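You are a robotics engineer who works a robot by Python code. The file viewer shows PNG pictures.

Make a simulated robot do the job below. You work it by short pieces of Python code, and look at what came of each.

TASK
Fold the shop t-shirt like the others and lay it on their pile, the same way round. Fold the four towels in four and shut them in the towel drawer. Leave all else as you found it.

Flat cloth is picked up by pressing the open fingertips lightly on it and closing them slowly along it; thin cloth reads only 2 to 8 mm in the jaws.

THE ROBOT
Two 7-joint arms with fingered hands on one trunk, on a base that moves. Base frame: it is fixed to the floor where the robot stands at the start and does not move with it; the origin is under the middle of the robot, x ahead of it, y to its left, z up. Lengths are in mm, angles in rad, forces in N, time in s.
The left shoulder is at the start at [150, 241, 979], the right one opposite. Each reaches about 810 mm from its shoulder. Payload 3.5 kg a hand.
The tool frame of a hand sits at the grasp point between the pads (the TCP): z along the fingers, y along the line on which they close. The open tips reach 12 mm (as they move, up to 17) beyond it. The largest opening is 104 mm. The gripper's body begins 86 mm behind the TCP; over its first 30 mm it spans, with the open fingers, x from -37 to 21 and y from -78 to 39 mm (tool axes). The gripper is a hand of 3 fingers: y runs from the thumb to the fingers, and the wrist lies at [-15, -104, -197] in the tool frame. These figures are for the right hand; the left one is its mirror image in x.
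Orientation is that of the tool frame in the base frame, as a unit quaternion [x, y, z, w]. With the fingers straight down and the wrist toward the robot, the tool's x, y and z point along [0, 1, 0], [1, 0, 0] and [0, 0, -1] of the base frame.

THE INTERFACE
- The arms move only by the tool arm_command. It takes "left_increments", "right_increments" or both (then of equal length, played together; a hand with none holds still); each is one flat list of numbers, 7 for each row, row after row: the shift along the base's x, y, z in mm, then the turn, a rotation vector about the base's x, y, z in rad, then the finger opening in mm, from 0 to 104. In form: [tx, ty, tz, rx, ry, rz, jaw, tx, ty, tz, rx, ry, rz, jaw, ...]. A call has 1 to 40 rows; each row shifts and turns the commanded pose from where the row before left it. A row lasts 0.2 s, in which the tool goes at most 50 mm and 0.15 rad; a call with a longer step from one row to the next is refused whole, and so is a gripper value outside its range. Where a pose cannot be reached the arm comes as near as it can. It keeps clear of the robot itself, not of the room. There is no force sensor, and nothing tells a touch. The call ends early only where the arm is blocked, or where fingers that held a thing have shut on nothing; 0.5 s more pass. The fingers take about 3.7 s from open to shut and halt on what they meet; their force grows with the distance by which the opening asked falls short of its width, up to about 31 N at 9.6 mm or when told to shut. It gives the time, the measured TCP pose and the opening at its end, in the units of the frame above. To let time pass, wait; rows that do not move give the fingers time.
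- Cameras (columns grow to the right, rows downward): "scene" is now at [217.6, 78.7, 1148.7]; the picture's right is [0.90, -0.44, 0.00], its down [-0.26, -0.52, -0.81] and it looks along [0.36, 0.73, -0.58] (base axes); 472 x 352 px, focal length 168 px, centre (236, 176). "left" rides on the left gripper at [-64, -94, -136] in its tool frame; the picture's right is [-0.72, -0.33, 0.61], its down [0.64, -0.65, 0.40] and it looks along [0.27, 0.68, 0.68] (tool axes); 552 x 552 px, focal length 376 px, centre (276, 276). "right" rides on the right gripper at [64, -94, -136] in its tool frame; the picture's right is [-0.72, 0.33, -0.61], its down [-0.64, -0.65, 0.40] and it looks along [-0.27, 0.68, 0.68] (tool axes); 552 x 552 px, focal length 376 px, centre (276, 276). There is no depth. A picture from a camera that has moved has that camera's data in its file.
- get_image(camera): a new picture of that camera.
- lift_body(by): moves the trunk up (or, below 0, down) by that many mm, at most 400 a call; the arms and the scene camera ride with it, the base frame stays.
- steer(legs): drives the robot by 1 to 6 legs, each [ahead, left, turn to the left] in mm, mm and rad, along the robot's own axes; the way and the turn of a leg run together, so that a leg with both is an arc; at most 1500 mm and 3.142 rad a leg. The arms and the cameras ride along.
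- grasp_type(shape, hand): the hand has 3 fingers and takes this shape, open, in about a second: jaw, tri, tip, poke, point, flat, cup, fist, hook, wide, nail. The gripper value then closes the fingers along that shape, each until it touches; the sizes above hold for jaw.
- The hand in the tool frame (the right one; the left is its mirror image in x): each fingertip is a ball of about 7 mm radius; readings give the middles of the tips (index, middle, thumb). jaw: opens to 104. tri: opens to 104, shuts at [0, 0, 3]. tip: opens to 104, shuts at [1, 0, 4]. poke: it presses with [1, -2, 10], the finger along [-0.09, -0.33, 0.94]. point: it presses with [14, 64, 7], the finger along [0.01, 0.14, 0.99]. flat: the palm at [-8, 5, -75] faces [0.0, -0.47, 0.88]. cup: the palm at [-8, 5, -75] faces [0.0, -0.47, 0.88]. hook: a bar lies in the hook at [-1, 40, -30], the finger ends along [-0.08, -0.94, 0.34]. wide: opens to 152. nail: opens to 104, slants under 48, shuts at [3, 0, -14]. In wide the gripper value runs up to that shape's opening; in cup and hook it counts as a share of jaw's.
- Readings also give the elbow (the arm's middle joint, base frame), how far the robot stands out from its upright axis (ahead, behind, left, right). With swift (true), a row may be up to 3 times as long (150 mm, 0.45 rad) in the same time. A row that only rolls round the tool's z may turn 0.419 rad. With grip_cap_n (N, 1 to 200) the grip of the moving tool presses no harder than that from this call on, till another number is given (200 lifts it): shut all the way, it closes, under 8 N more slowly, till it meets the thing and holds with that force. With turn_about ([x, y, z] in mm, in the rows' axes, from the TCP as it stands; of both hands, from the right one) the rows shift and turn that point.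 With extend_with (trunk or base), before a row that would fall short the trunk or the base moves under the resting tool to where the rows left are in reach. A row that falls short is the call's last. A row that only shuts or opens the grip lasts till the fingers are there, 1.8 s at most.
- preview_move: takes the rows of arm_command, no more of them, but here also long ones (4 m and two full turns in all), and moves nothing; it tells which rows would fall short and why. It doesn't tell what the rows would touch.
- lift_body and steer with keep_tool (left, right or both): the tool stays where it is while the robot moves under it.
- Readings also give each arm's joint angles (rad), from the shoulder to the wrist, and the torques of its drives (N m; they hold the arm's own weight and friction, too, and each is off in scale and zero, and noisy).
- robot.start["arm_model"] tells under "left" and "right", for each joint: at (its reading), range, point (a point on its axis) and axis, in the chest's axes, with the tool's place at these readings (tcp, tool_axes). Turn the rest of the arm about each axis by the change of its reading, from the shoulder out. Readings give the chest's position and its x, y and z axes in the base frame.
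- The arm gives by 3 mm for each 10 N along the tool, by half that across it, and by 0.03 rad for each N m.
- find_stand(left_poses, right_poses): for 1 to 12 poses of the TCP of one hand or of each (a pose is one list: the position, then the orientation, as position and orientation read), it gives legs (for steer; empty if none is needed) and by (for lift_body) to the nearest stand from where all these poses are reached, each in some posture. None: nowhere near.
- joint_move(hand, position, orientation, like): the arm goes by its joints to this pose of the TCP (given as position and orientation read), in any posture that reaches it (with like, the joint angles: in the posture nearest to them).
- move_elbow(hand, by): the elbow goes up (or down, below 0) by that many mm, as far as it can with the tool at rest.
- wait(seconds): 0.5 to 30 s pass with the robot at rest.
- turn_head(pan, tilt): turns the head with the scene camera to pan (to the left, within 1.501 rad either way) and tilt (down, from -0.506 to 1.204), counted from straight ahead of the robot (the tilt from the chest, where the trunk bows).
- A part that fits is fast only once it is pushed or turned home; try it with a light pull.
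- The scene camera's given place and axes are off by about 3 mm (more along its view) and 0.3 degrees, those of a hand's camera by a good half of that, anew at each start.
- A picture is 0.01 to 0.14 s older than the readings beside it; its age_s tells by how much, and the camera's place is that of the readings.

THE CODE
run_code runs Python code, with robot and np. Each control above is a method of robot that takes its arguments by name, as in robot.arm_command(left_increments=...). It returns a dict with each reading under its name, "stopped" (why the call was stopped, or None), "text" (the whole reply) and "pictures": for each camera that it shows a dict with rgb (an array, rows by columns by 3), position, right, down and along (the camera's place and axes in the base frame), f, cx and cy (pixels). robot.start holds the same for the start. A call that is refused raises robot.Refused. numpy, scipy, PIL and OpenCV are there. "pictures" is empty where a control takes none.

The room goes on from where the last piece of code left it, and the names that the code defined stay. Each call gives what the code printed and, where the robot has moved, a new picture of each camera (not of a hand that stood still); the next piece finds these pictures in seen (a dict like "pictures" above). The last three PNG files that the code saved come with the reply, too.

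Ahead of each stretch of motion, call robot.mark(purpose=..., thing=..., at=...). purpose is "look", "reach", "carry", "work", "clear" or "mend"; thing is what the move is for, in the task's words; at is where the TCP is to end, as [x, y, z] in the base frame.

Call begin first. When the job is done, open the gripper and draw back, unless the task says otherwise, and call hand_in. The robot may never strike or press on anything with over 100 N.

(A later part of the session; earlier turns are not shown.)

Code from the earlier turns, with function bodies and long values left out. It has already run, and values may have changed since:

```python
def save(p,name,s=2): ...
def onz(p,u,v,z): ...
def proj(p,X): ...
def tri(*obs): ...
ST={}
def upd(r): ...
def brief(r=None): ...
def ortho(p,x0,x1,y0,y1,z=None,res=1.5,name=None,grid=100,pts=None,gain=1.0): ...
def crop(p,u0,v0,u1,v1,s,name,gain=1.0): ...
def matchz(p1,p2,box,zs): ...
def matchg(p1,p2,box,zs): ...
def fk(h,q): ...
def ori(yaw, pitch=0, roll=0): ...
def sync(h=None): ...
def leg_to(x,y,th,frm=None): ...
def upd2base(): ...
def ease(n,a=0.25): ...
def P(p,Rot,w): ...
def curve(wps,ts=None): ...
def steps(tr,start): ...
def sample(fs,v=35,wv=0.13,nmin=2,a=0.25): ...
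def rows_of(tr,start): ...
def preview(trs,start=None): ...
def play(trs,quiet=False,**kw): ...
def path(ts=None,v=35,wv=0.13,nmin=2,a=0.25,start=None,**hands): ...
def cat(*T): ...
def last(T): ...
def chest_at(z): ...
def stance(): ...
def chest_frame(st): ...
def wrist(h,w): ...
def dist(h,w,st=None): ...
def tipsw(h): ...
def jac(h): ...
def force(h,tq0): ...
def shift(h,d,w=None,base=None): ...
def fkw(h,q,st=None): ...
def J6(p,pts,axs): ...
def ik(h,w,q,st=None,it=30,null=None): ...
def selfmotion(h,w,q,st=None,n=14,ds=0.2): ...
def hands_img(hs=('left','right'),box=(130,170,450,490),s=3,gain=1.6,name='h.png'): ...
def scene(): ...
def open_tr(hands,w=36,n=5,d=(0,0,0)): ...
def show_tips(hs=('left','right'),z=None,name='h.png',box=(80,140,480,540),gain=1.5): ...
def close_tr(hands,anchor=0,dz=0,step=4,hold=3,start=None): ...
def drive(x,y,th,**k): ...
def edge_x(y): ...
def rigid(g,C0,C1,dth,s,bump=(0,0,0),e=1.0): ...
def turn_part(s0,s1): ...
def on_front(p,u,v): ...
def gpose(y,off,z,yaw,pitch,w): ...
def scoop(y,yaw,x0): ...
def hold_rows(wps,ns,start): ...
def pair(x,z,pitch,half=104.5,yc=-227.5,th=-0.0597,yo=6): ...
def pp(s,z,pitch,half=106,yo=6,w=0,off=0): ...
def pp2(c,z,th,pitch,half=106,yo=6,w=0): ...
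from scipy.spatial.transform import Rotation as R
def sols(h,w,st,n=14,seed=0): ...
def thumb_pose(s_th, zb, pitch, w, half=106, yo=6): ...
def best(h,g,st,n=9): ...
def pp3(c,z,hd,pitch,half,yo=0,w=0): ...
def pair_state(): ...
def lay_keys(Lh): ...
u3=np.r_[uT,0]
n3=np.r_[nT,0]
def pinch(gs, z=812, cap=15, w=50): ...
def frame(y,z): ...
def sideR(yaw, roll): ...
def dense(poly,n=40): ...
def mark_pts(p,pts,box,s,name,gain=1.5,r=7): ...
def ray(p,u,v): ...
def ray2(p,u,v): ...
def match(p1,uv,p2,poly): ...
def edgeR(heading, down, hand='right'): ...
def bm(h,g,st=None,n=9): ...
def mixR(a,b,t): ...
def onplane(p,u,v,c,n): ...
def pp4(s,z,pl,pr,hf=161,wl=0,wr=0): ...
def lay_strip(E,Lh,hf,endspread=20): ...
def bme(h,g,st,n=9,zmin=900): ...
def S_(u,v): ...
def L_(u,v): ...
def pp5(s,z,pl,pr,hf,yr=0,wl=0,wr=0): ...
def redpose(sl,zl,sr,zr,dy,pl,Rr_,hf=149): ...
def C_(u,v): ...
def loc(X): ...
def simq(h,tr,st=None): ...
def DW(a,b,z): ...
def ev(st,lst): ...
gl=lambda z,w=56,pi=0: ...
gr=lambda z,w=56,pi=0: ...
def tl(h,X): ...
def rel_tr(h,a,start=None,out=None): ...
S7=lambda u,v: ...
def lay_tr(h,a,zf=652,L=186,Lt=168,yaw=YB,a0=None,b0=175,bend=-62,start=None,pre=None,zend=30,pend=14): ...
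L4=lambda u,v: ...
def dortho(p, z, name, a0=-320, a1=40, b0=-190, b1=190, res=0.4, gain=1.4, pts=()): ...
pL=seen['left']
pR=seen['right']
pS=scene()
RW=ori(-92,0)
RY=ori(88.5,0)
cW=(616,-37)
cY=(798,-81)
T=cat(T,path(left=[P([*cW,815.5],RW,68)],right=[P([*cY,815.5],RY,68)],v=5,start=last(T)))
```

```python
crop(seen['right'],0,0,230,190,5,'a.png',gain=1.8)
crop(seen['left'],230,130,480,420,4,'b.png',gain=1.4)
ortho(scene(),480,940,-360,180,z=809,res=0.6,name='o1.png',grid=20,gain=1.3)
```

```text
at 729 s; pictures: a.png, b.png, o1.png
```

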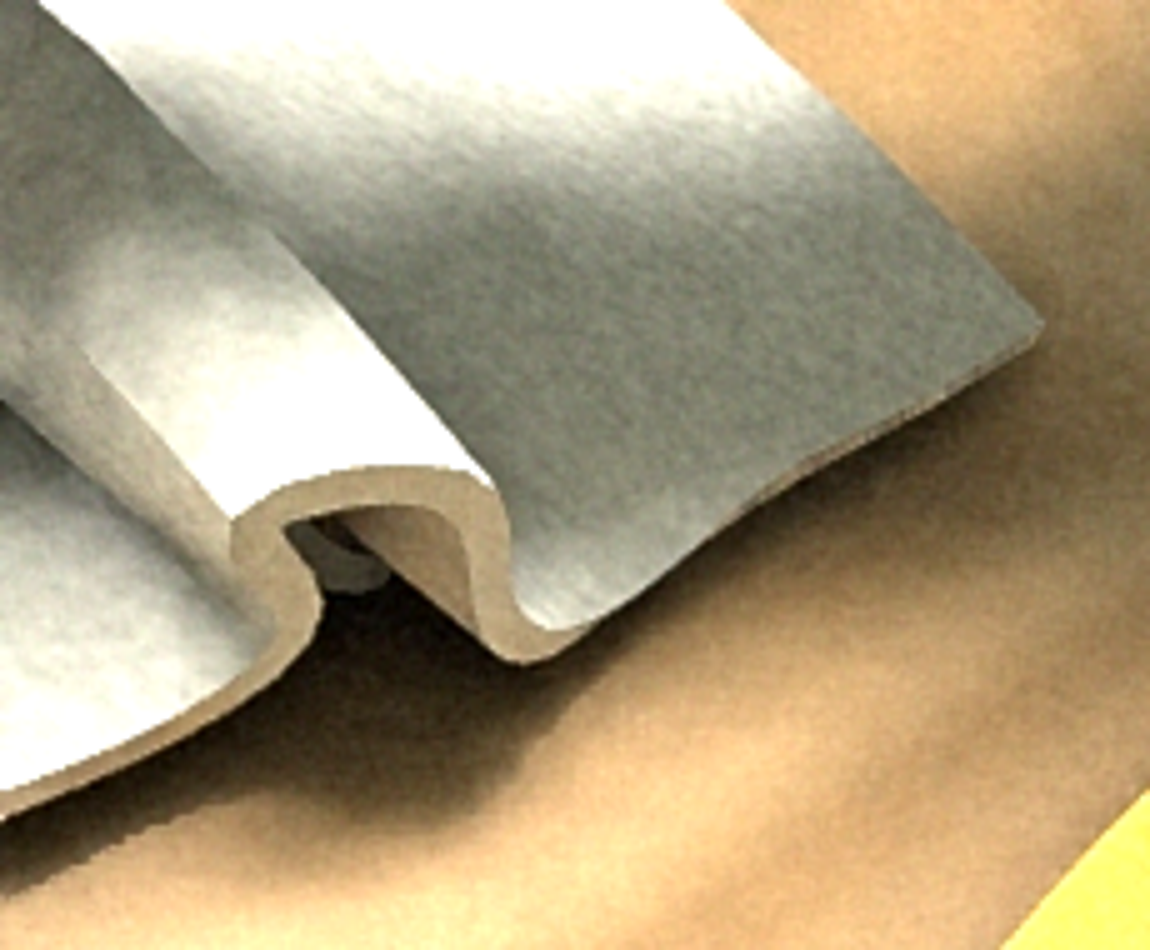

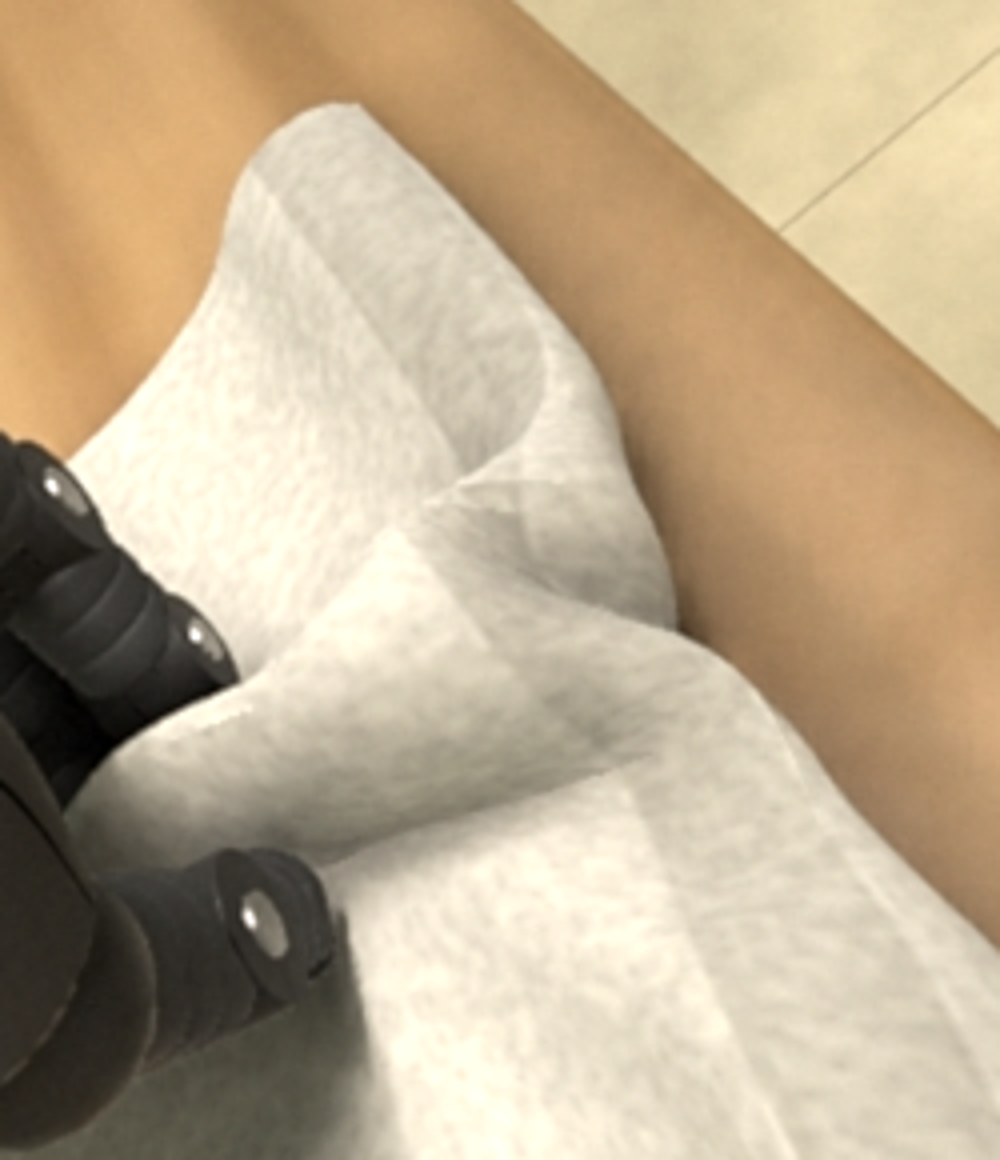

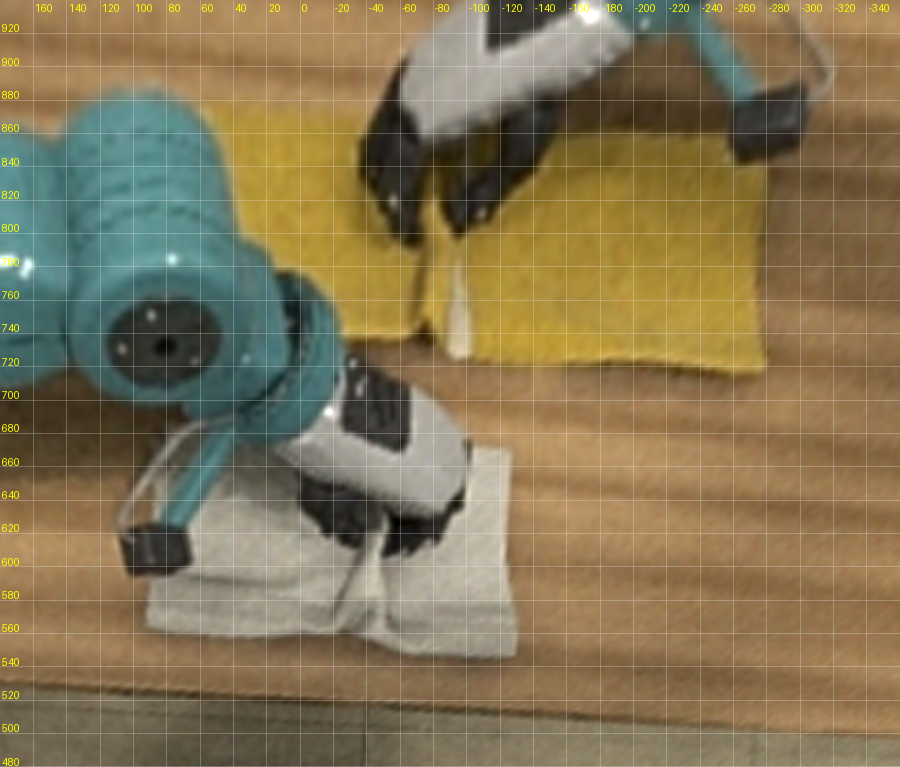

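```python
robot.mark(purpose='work',thing='fold white and yellow towels a second time by lifting their middles',at=[616,-30,1000])
T=path(left=[P([*cW,900],RW,0)],right=[P([*cY,900],RY,0)],v=14)
assert preview(T)
r=play(T,grip_cap_n=15)
```

```text
preview(8 rows,k=1): every row is in reach
left p [615.9 -37.7 901. ] err [-0.1 -0.7  1. ] rot 0.002 w 13.2 tips [[-5.5, 13.1, 3.2], [10.0, 13.1, 3.4], [-0.6, -5.8, 1.6]] 
   q [1.574, 0.194, -1.6, 1.848, 1.508, -0.92, -0.176] tq [11.78, -1.0, 6.09, 0.31, 0.17, 0.38, 0.17] el [577.0, 340.0, 1107.0]
right p [798.2 -81.4 900.4] err [ 0.2 -0.4  0.4] rot 0.002 w 15.2 tips [[6.7, 12.7, 3.6], [-11.3, 13.8, 2.5], [1.2, -9.5, 0.9]] 
   q [1.77, 0.902, -1.806, 1.676, 2.021, -0.848, -0.792] tq [10.73, -0.11, 5.43, 0.13, 0.42, 0.36, 0.02] el [632.0, -394.0, 1157.0]
at 732 s; pictures: scene, right, left
```

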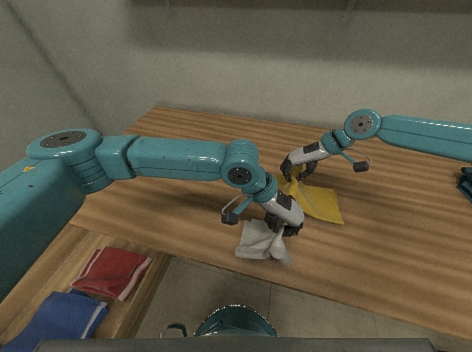

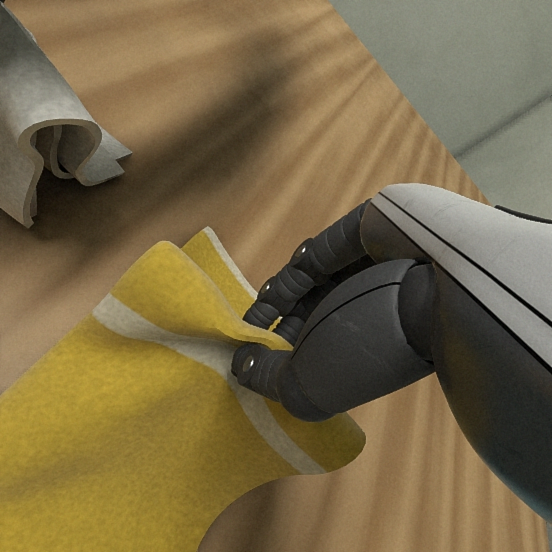

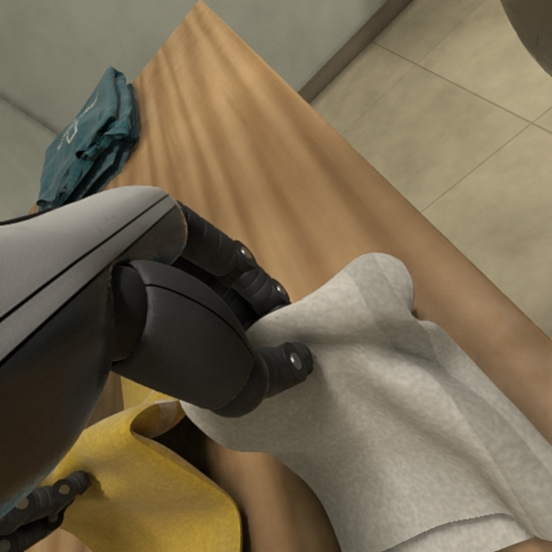

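```python
T=path(left=[P([618,-32,962],ori(-88,0),0),P([635,10,990],ori(-64,0),0),P([668,85,1000],ori(-30,0),0)],
       right=[P([798,-81,975],ori(88,0),0),P([802,-78,1035],ori(82,0),0),P([822,-70,1062],ori(58,0),0)],v=22,wv=0.12,ts=[0,0.3,0.62,1])
assert preview(T)
r=play(T,grip_cap_n=15)
pS=scene();crop(pS,150,60,360,260,5,'a.png',gain=1.5)
```

```text
preview(17 rows,k=1): every row is in reach
left p [ 667.5   84.7 1000.7] err [-0.5 -0.3  0.7] rot 0.003 w 12.5 tips [[-6.1, 11.8, 2.4], [11.3, 14.4, 3.1], [3.1, -7.0, 0.7]] 
   q [1.855, 0.51, -1.536, 2.208, 1.147, -1.241, 1.073] tq [11.07, 0.33, 5.26, -0.69, -0.58, 0.32, 0.12] el [538.0, 426.0, 1190.0]
right p [ 822.   -69.5 1062.5] err [0.  0.5 0.5] rot 0.004 w 14.7 tips [[6.3, 11.6, 3.5], [-11.3, 13.8, 2.5], [1.2, -9.5, 0.9]] 
   q [2.194, 0.887, -1.841, 1.773, 1.838, -0.955, 0.04] tq [10.57, -1.57, 5.7, -1.51, -0.02, 0.58, 0.05] el [617.0, -393.0, 1243.0]
at 736 s; pictures: scene, right, left, a.png
```

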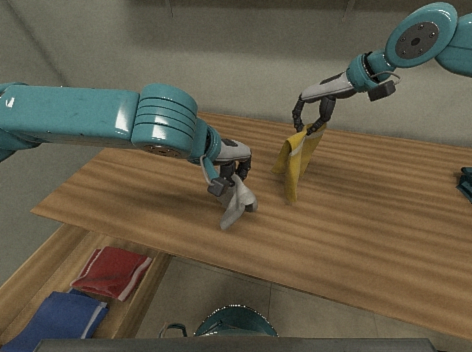

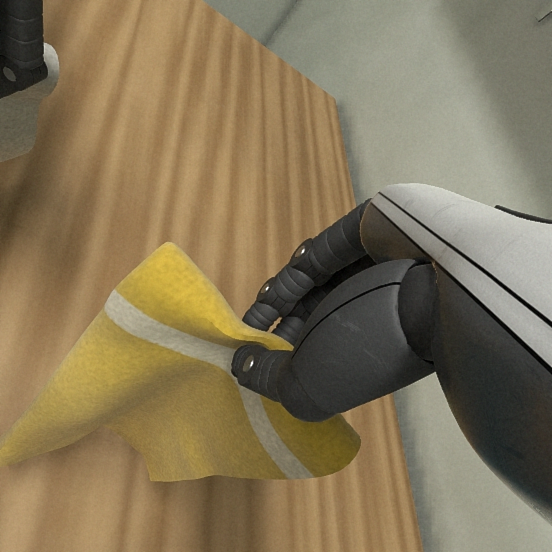

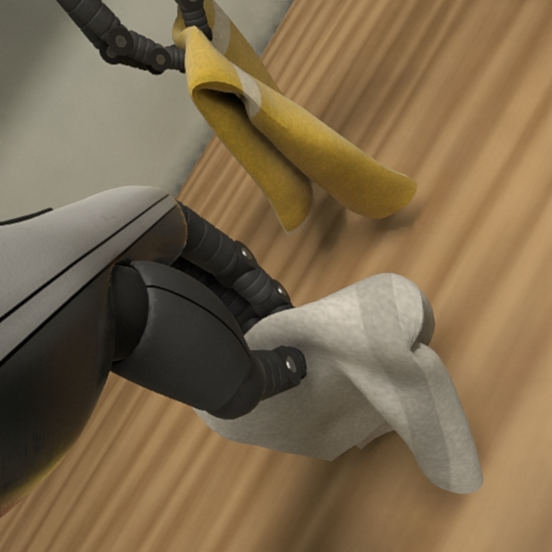

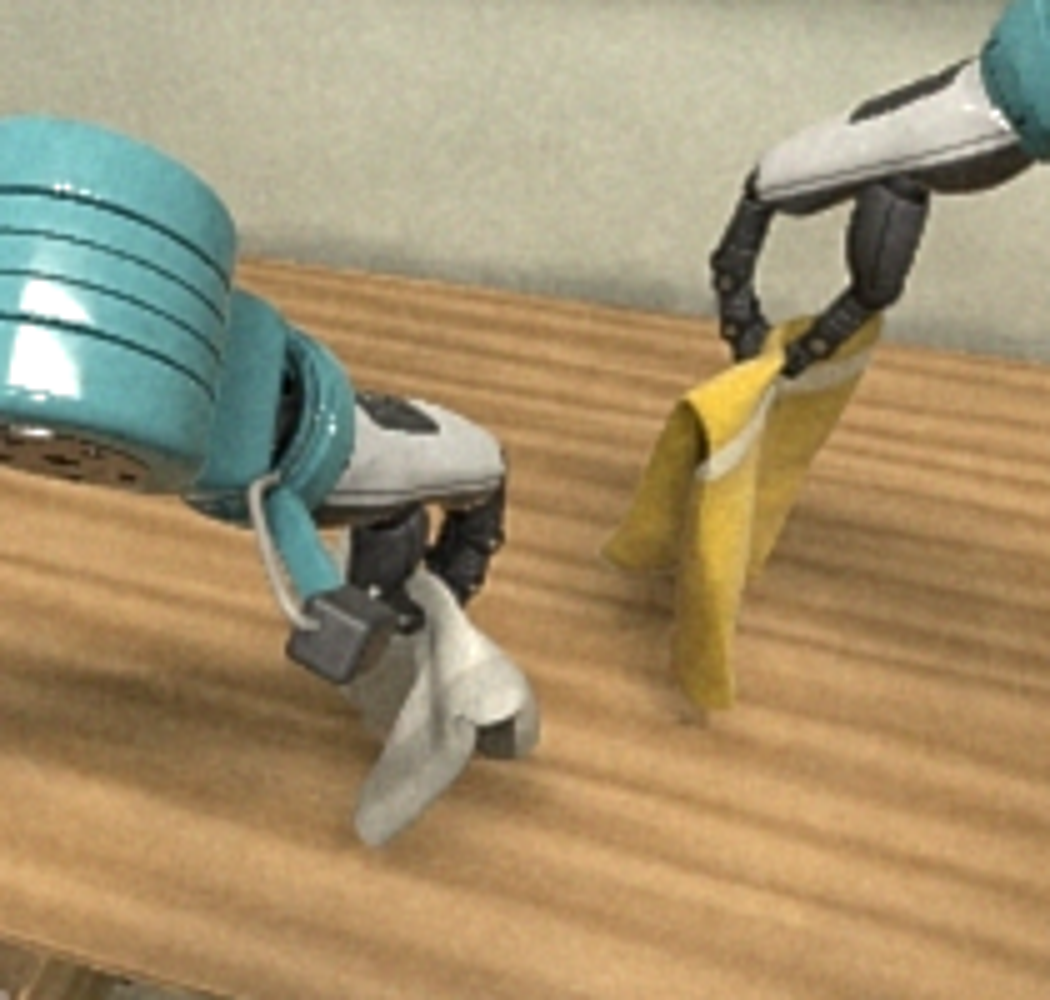

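```python
robot.mark(purpose='carry',thing='white and yellow towels to the towel drawer',at=[float(x) for x in DW(-232,-54,700)])
r=drive(260,2,1.32)
print(loc(ST['left']['p']),loc(ST['right']['p']))
pS=scene();crop(pS,180,100,350,260,6,'a.png',gain=1.5)
pL=robot.get_image(camera='left')['pictures']['left'];pR=robot.get_image(camera='right')['pictures']['right']
crop(pL,160,0,520,520,2,'b.png',gain=1.3)
```

```text
left [ 361.1  405.4 1000.7] [0.467 0.884 0.001 0.   ] w 12.1 q [1.855, 0.508, -1.536, 2.206, 1.148, -1.239, 1.072] el [-3.0, 436.0, 1190.0]
right [ 566.6  478.3 1062.4] [-0.281  0.96   0.     0.002] w 12.3 q [2.194, 0.887, -1.843, 1.775, 1.838, -0.955, 0.042] el [770.0, 154.0, 1243.0]
base [255.3, 0.5, 1.319] chest [ 274.8   59.9 1160.3] t 740.0
stance [ 259.946    1.848    1.32  1160.3  ]
[-187.3  -95.9 1000.7] [  13.5  -10.9 1062.4]
at 741 s; pictures: scene, right, left, a.png, b.png
```

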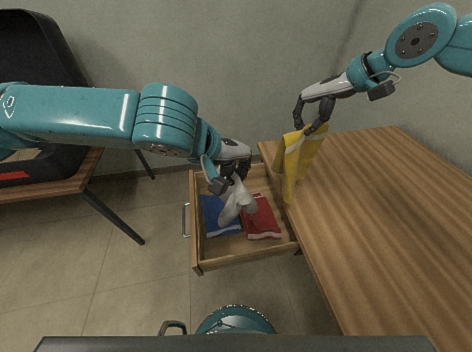

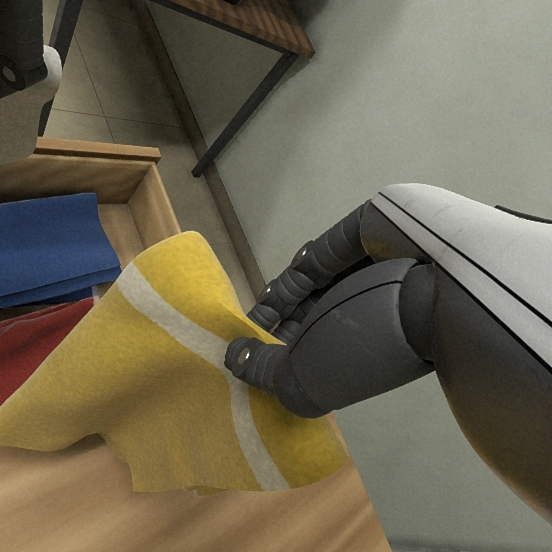

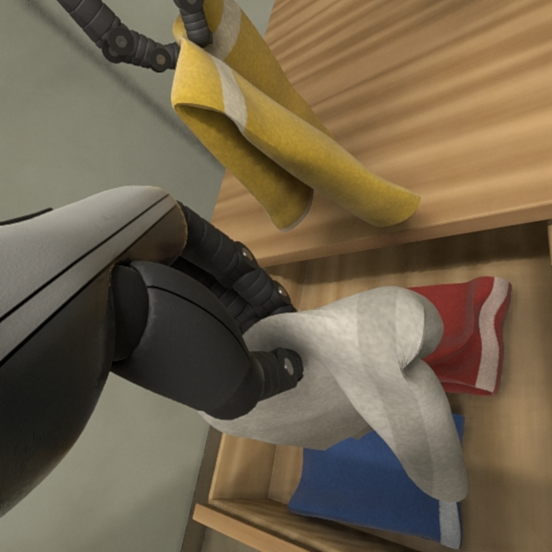

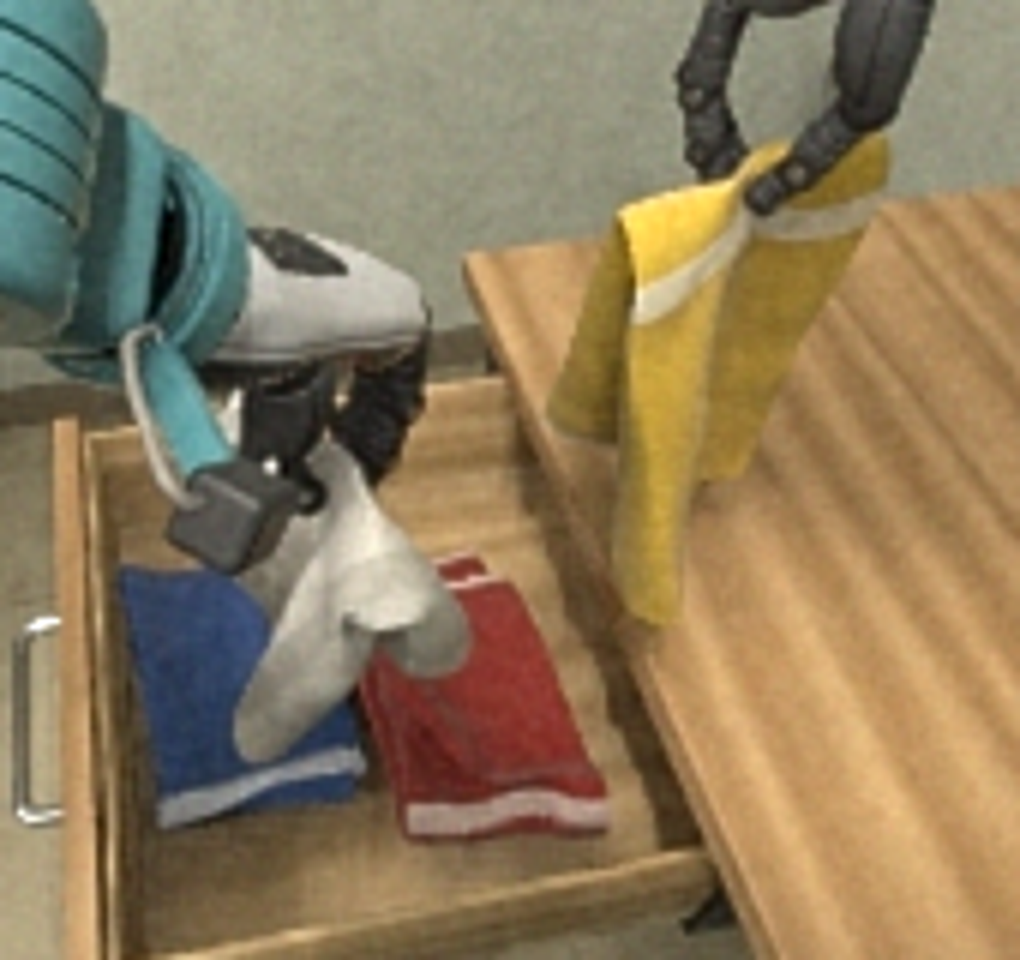

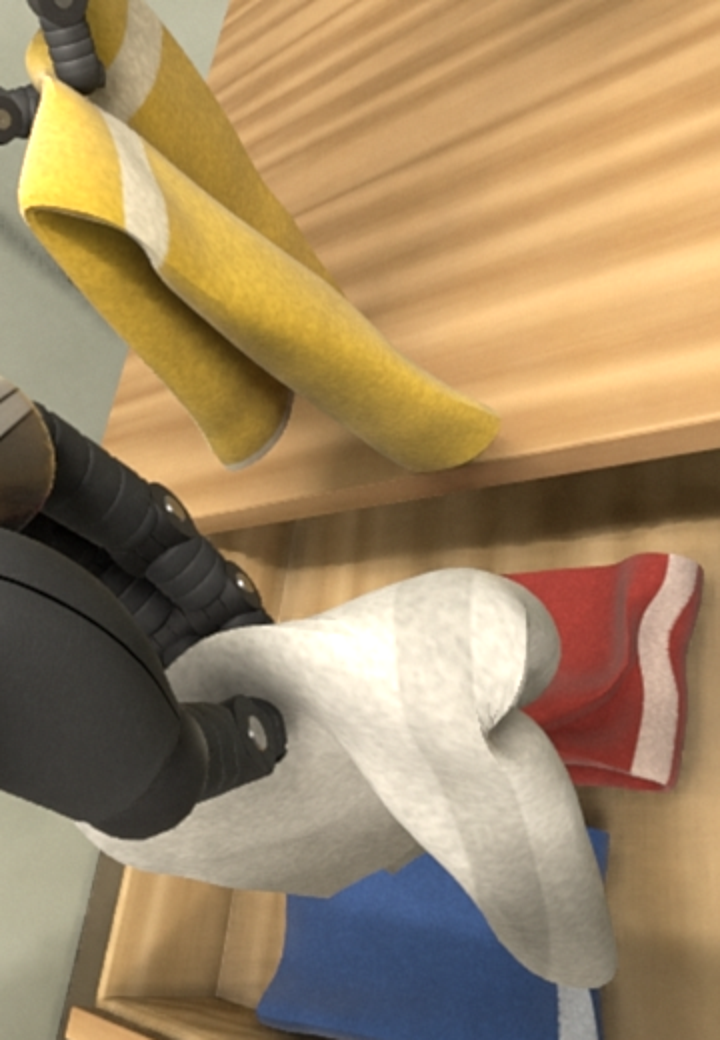

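```python
S6=lambda u,v:(180+u/6,100+v/6)
for n,a,b in(('near fold',S6(255,757),(452,500)),('top fold',S6(352,620),(403,368)),('far fold',S6(450,668),(438,340)),('near open',S6(268,625),(330,449)),('top open',S6(230,400),(200,412))):
    X,e=tri((pS,*a),(pL,*b));print('white',n,tl('left',X),e)
for n,obs in(('near fold',((pS,*S6(678,618)),(pL,420,200))),('near fold2',((pS,*S6(622,600)),(pL,375,224))),('far fold',((pS,*S6(548,415)),(pL,275,230))),('top fold',((pS,*S6(620,212)),(pR,190,231),(pL,174,106))),('top open',((pS,*S6(885,135)),(pR,350,455))),('near open',((pS,*S6(740,478)),(pR,133,490))),('stripe fold',((pS,*S6(637,322)),(pR,118,279))),('stripe open',((pS,*S6(870,222)),(pR,263,490)))):
    X,e=tri(*obs);print('yellow',n,tl('right',X),e)
```

```text
white near fold [  5. -58. 146.] [array([-1.8, -0.4]), array([ 3.5, -8. ])]
white top fold [-35. -28.  20.] [array([-0.1,  0. ]), array([-0.2, -0.4])]
white far fold [-50.  18. 109.] [array([-2. ,  1.4]), array([ -4.1, -10.1])]
white near open [  8. -37.  38.] [array([-2. , -4.3]), array([24.6, -2.7])]
white top open [98. 36. 40.] [array([-0.2,  0.1]), array([ 0.1, -1.1])]
yellow near fold [ 55. -58. 221.] [array([-0.2,  0.5]), array([-1.7, -1. ])]
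yellow near fold2 [ 44. -19. 235.] [array([-0.2, -3. ]), array([10.1,  2.4])]
yellow far fold [ 36.  56. 150.] [array([-0.6, -1.1]), array([ 4.4, -0.5])]
yellow top fold [59. 29.  0.] [array([-0.1,  0.8]), array([ 3. , -1.4]), array([-0.7, -1.3])]
yellow top open [-46. -29. -18.] [array([-0.5, -1.1]), array([-5.3,  5.5])]
yellow near open [-43. -37. 203.] [array([0.1, 0.1]), array([ 0.4, -0.7])]
yellow stripe fold [69.  5. 36.] [array([0., 0.]), array([ 0.1, -0.1])]
yellow stripe open [-37. -43.  19.] [array([0.3, 0.2]), array([ 1. , -1.9])]
at 741 s; pictures: none, as the robot has not moved
```

```python
def oa(yaw,pi,ro=0): return R.from_rotvec(u3*np.radians(pi))*R.from_rotvec(n3*np.radians(ro))*ori(yaw,0)
T=path(left=[P(DW(-205,20,960),oa(75,6),0),P(DW(-205,125,855),oa(108,16),0)],v=26,wv=0.11,ts=[0,0.5,1])
Tl=path(left=[P(DW(-225,60,800),oa(108,14),0),P(DW(-232,-50,702),oa(108,12),0)],start=last(T))
preview(cat(T,Tl))
Q=simq('left',cat(T,Tl)['left']);print(Q[::4].round(2),Q[-1].round(2))
```

```text
preview(29 rows,k=1): every row is in reach
[[ 1.86  0.51 -1.54  2.2   1.14 -1.25  1.09]
 [ 1.84  0.49 -1.59  2.13  0.98 -1.37  1.33]
 [ 1.77  0.39 -1.67  1.93  0.81 -1.52  1.62]
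 [ 1.64  0.26 -1.74  1.63  0.61 -1.56  1.88]
 [ 1.54  0.14 -1.77  1.36  0.52 -1.54  2.  ]
 [ 1.49  0.19 -1.8   1.49  0.49 -1.59  2.08]
 [ 1.36  0.2  -1.89  1.63  0.41 -1.68  2.25]
 [ 1.2   0.14 -1.98  1.63  0.31 -1.74  2.39]] [ 1.2   0.14 -1.98  1.63  0.31 -1.74  2.39]
at 742 s; pictures: scene
```

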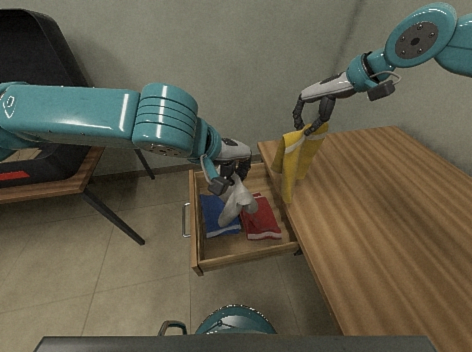

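```python
robot.mark(purpose='carry',thing='white towel onto the blue one in the towel drawer',at=[float(x) for x in DW(-232,-50,702)])
r=play(T,grip_cap_n=15)
pS=scene();pL=robot.get_image(camera='left')['pictures']['left'];pR=robot.get_image(camera='right')['pictures']['right']
crop(pS,180,140,290,250,9,'a.png',gain=1.5)
crop(pR,0,40,260,320,4,'b.png',gain=1.5)
```

```text
left p [356.2 626.4 855.1] err [-0.3 -0.5  0.1] rot 0.005 w 11.7 tips [[-6.3, 9.2, 1.6], [11.3, 13.7, 4.0], [6.2, -6.2, 0.4]] 
   q [1.529, 0.141, -1.756, 1.363, 0.513, -1.548, 1.991] tq [14.74, -0.38, 4.55, -0.08, -0.87, -0.17, 0.16] el [106.0, 428.0, 1089.0]
at 747 s; pictures: scene, left, a.png, b.png
```

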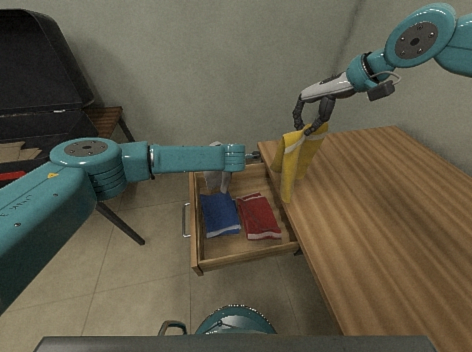

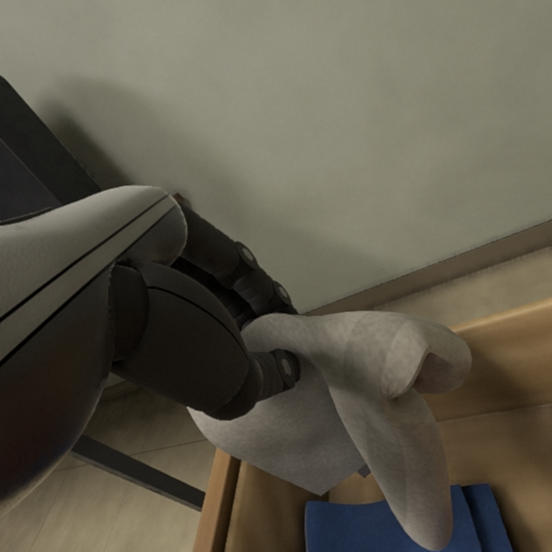

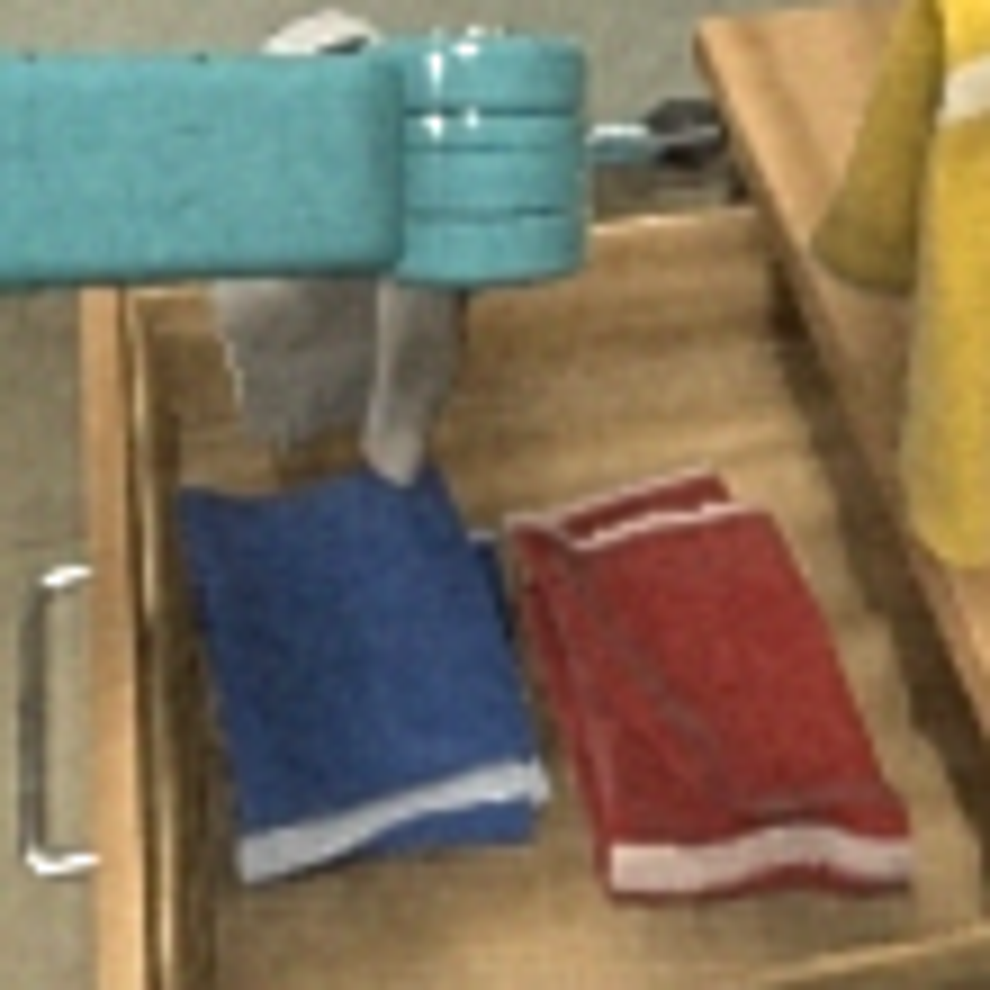

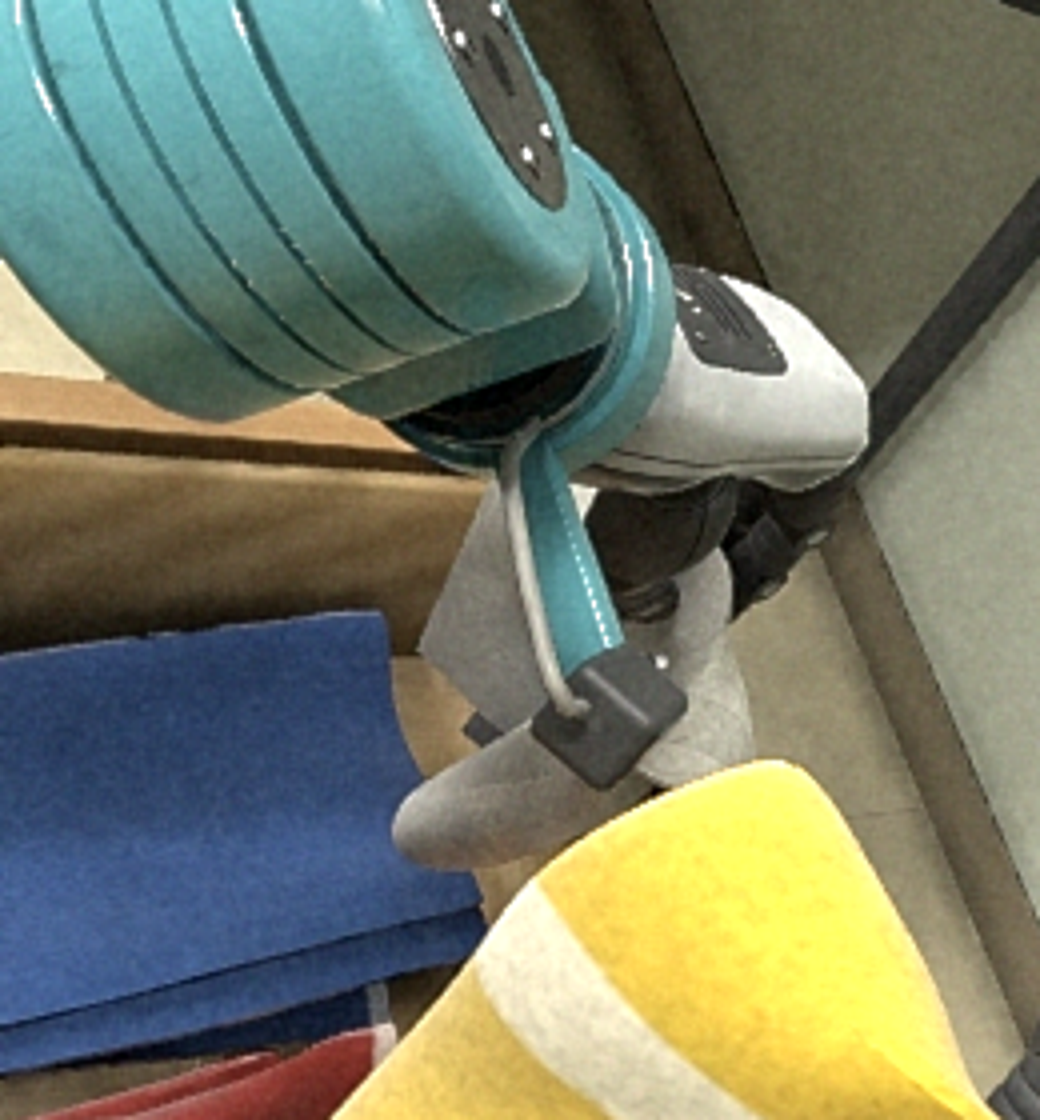

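```python
S9=lambda u,v:(180+u/9,140+v/9);R4=lambda u,v:(u/4,40+v/4)
for n,obs in(('near fold tip',((pS,*S9(398,482)),(pL,433,550),(pR,*R4(395,835)))),('near open outer',((pS,*S9(248,425)),(pL,320,496),(pR,*R4(418,650)))),('near open inner',((pL,364,478),(pR,*R4(463,728)))),('near open inner',((pL,364,478),(pS,*S9(280,450)))),('top fold',((pL,392,399),(pR,*R4(640,772))))):
    X,e=tri(*obs);print(n,loc(X),loc(X)-loc(ST['left']['p']),e)
print(loc(ST['left']['p']),ST['left']['tips'])
crop(pL,170,280,500,552,3,'b.png',gain=2.0)
```

```text
near fold tip [-202.    78.4  719. ] [   3.3  -46.  -136.1] [array([0.2, 0. ]), array([-4.7, -2.3]), array([-0.3,  1.2])]
near open outer [-266.   104.2  737.3] [ -60.7  -20.2 -117.8] [array([0.8, 1.3]), array([-4.4, -2.8]), array([ 2.8, -1. ])]
near open inner [-251.7  124.4  699.9] [ -46.4    0.  -155.2] [array([-2.2,  0.1]), array([0.3, 1.1])]
near open inner [-256.6  129.5  689.1] [ -51.3    5.1 -166. ] [array([-1.3, -1.5]), array([0.2, 0.2])]
top fold [-174.5  116.6  813.1] [ 30.8  -7.8 -42. ] [array([ 1.2, -3.1]), array([-1.2, -0.4])]
[-205.3  124.4  855.1] [[-6.3, 9.2, 1.6], [11.3, 13.7, 4.0], [6.2, -6.2, 0.4]]
at 747 s; pictures: b.png
```

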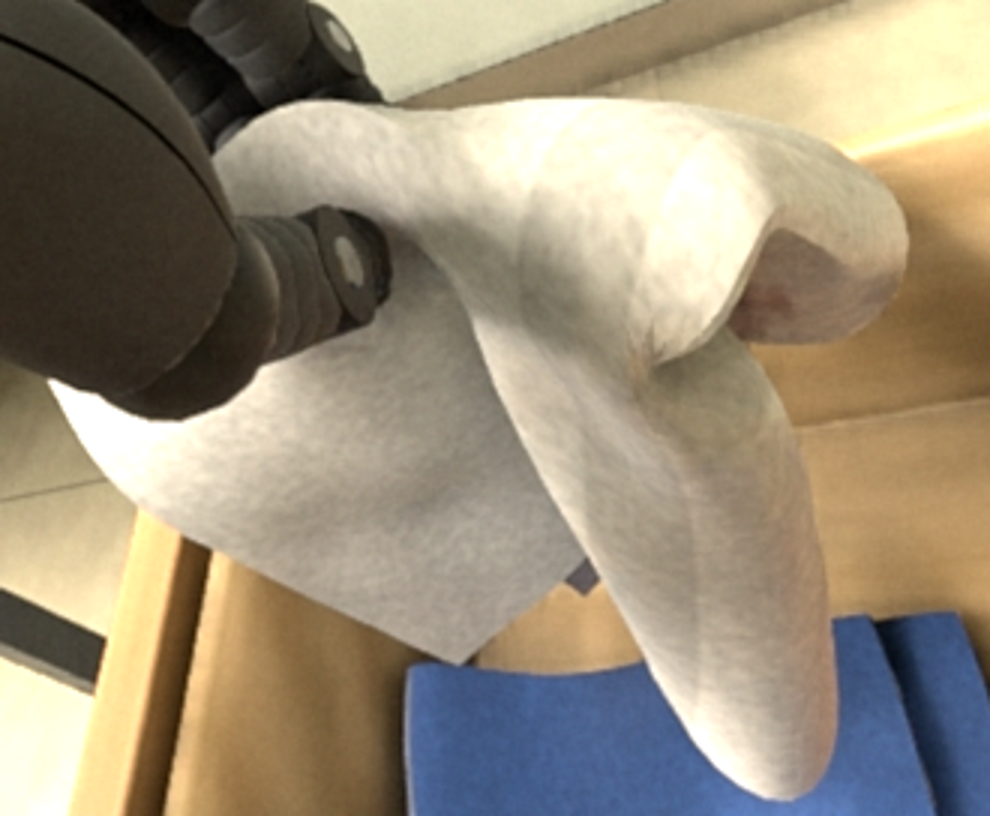

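```python
K=[(-186,136,828,16,110),(-183,134,804,16,113),(-208,102,799,16,116),(-228,62,788,16,116)]
T=path(left=[P(DW(a,b,z),oa(yw,pi),0) for a,b,z,pi,yw in K],v=15,ts=[0,0.22,0.42,0.7,1])
K2=[(-236,20,760,16,114),(-237,-15,727,17,111),(-237,-40,703,18,110)]
Tb=path(left=[P(DW(a,b,z),oa(yw,pi),0) for a,b,z,pi,yw in K2],v=18,start=last(T))
assert preview(cat(T,Tb))
r=play(T,grip_cap_n=15)
pS=scene();pL=robot.get_image(camera='left')['pictures']['left'];pR=robot.get_image(camera='right')['pictures']['right']
crop(pS,180,140,290,250,9,'a.png',gain=1.5)
crop(pR,0,80,260,340,4,'b.png',gain=1.5)
crop(pL,170,240,552,552,3,'c.png',gain=1.8)
```

```text
preview(27 rows,k=1): every row is in reach
left p [328.7 565.  788.1] err [-1.1 -0.4  0.1] rot 0.002 w 11.7 tips [[-6.3, 9.2, 1.6], [11.3, 13.7, 4.0], [6.2, -6.2, 0.4]] 
   q [1.382, 0.164, -1.82, 1.496, 0.429, -1.693, 2.265] tq [12.92, -0.88, 4.57, 0.57, -0.73, -0.47, 0.18] el [95.0, 416.0, 1046.0]
at 751 s; pictures: scene, left, a.png, b.png, c.png
```

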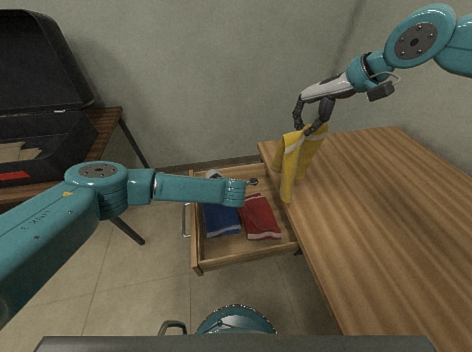

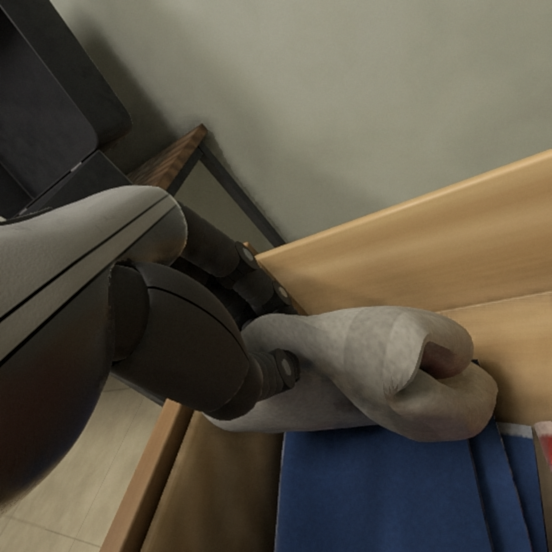

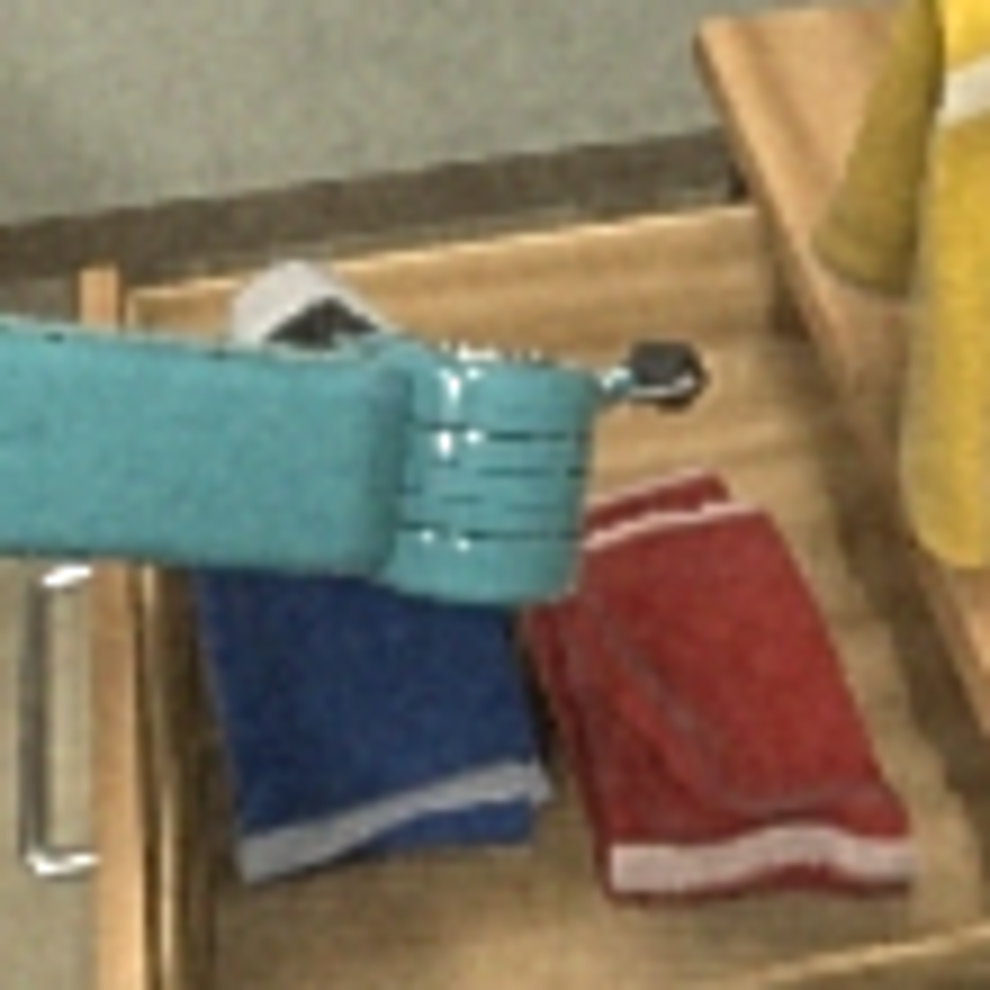

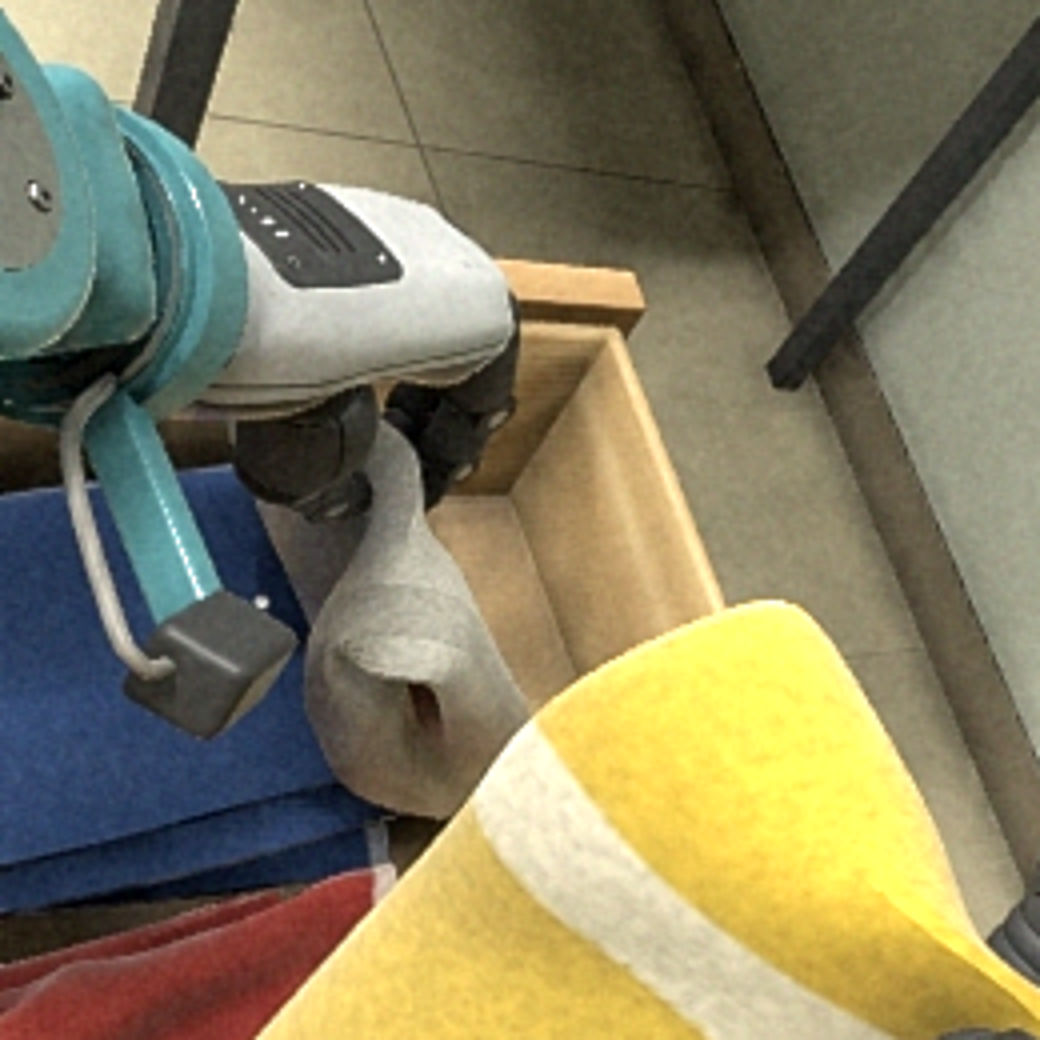

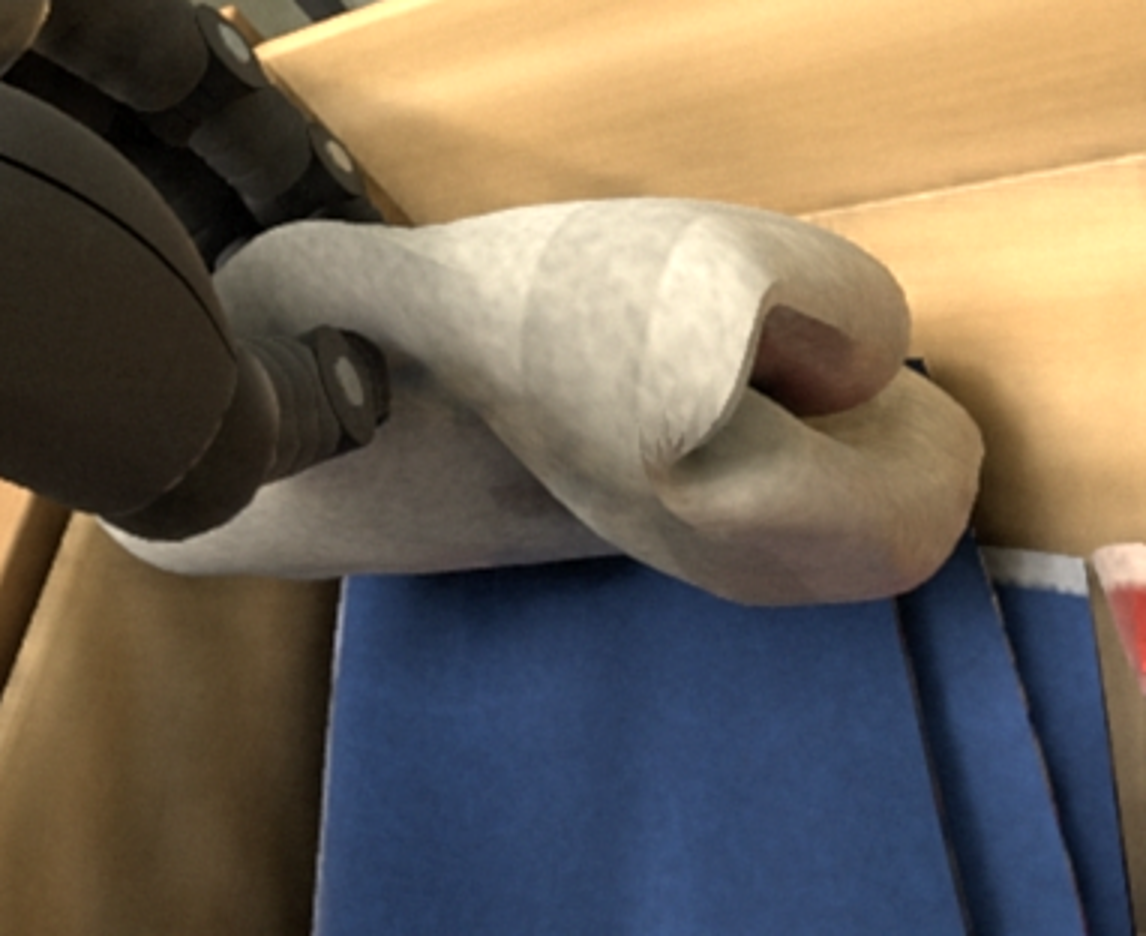

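```python
r=play(Tb,grip_cap_n=15)
pS=scene();pL=robot.get_image(camera='left')['pictures']['left'];pR=robot.get_image(camera='right')['pictures']['right']
crop(pS,180,160,290,270,9,'a.png',gain=1.5)
crop(pR,0,100,220,340,4,'b.png',gain=1.5)
crop(pL,170,140,552,500,3,'c.png',gain=1.5)
```

```text
left p [314.6 463.9 703.1] err [-0.2 -0.2  0.1] rot 0.007 w 11.7 tips [[-6.3, 9.2, 1.6], [11.3, 13.7, 4.0], [6.2, -6.2, 0.4]] 
   q [1.19, 0.119, -2.016, 1.599, 0.248, -1.789, 2.468] tq [9.99, -2.49, 3.59, 1.51, -0.56, -0.5, 0.14] el [99.0, 385.0, 988.0]
at 753 s; pictures: scene, left, a.png, b.png, c.png
```

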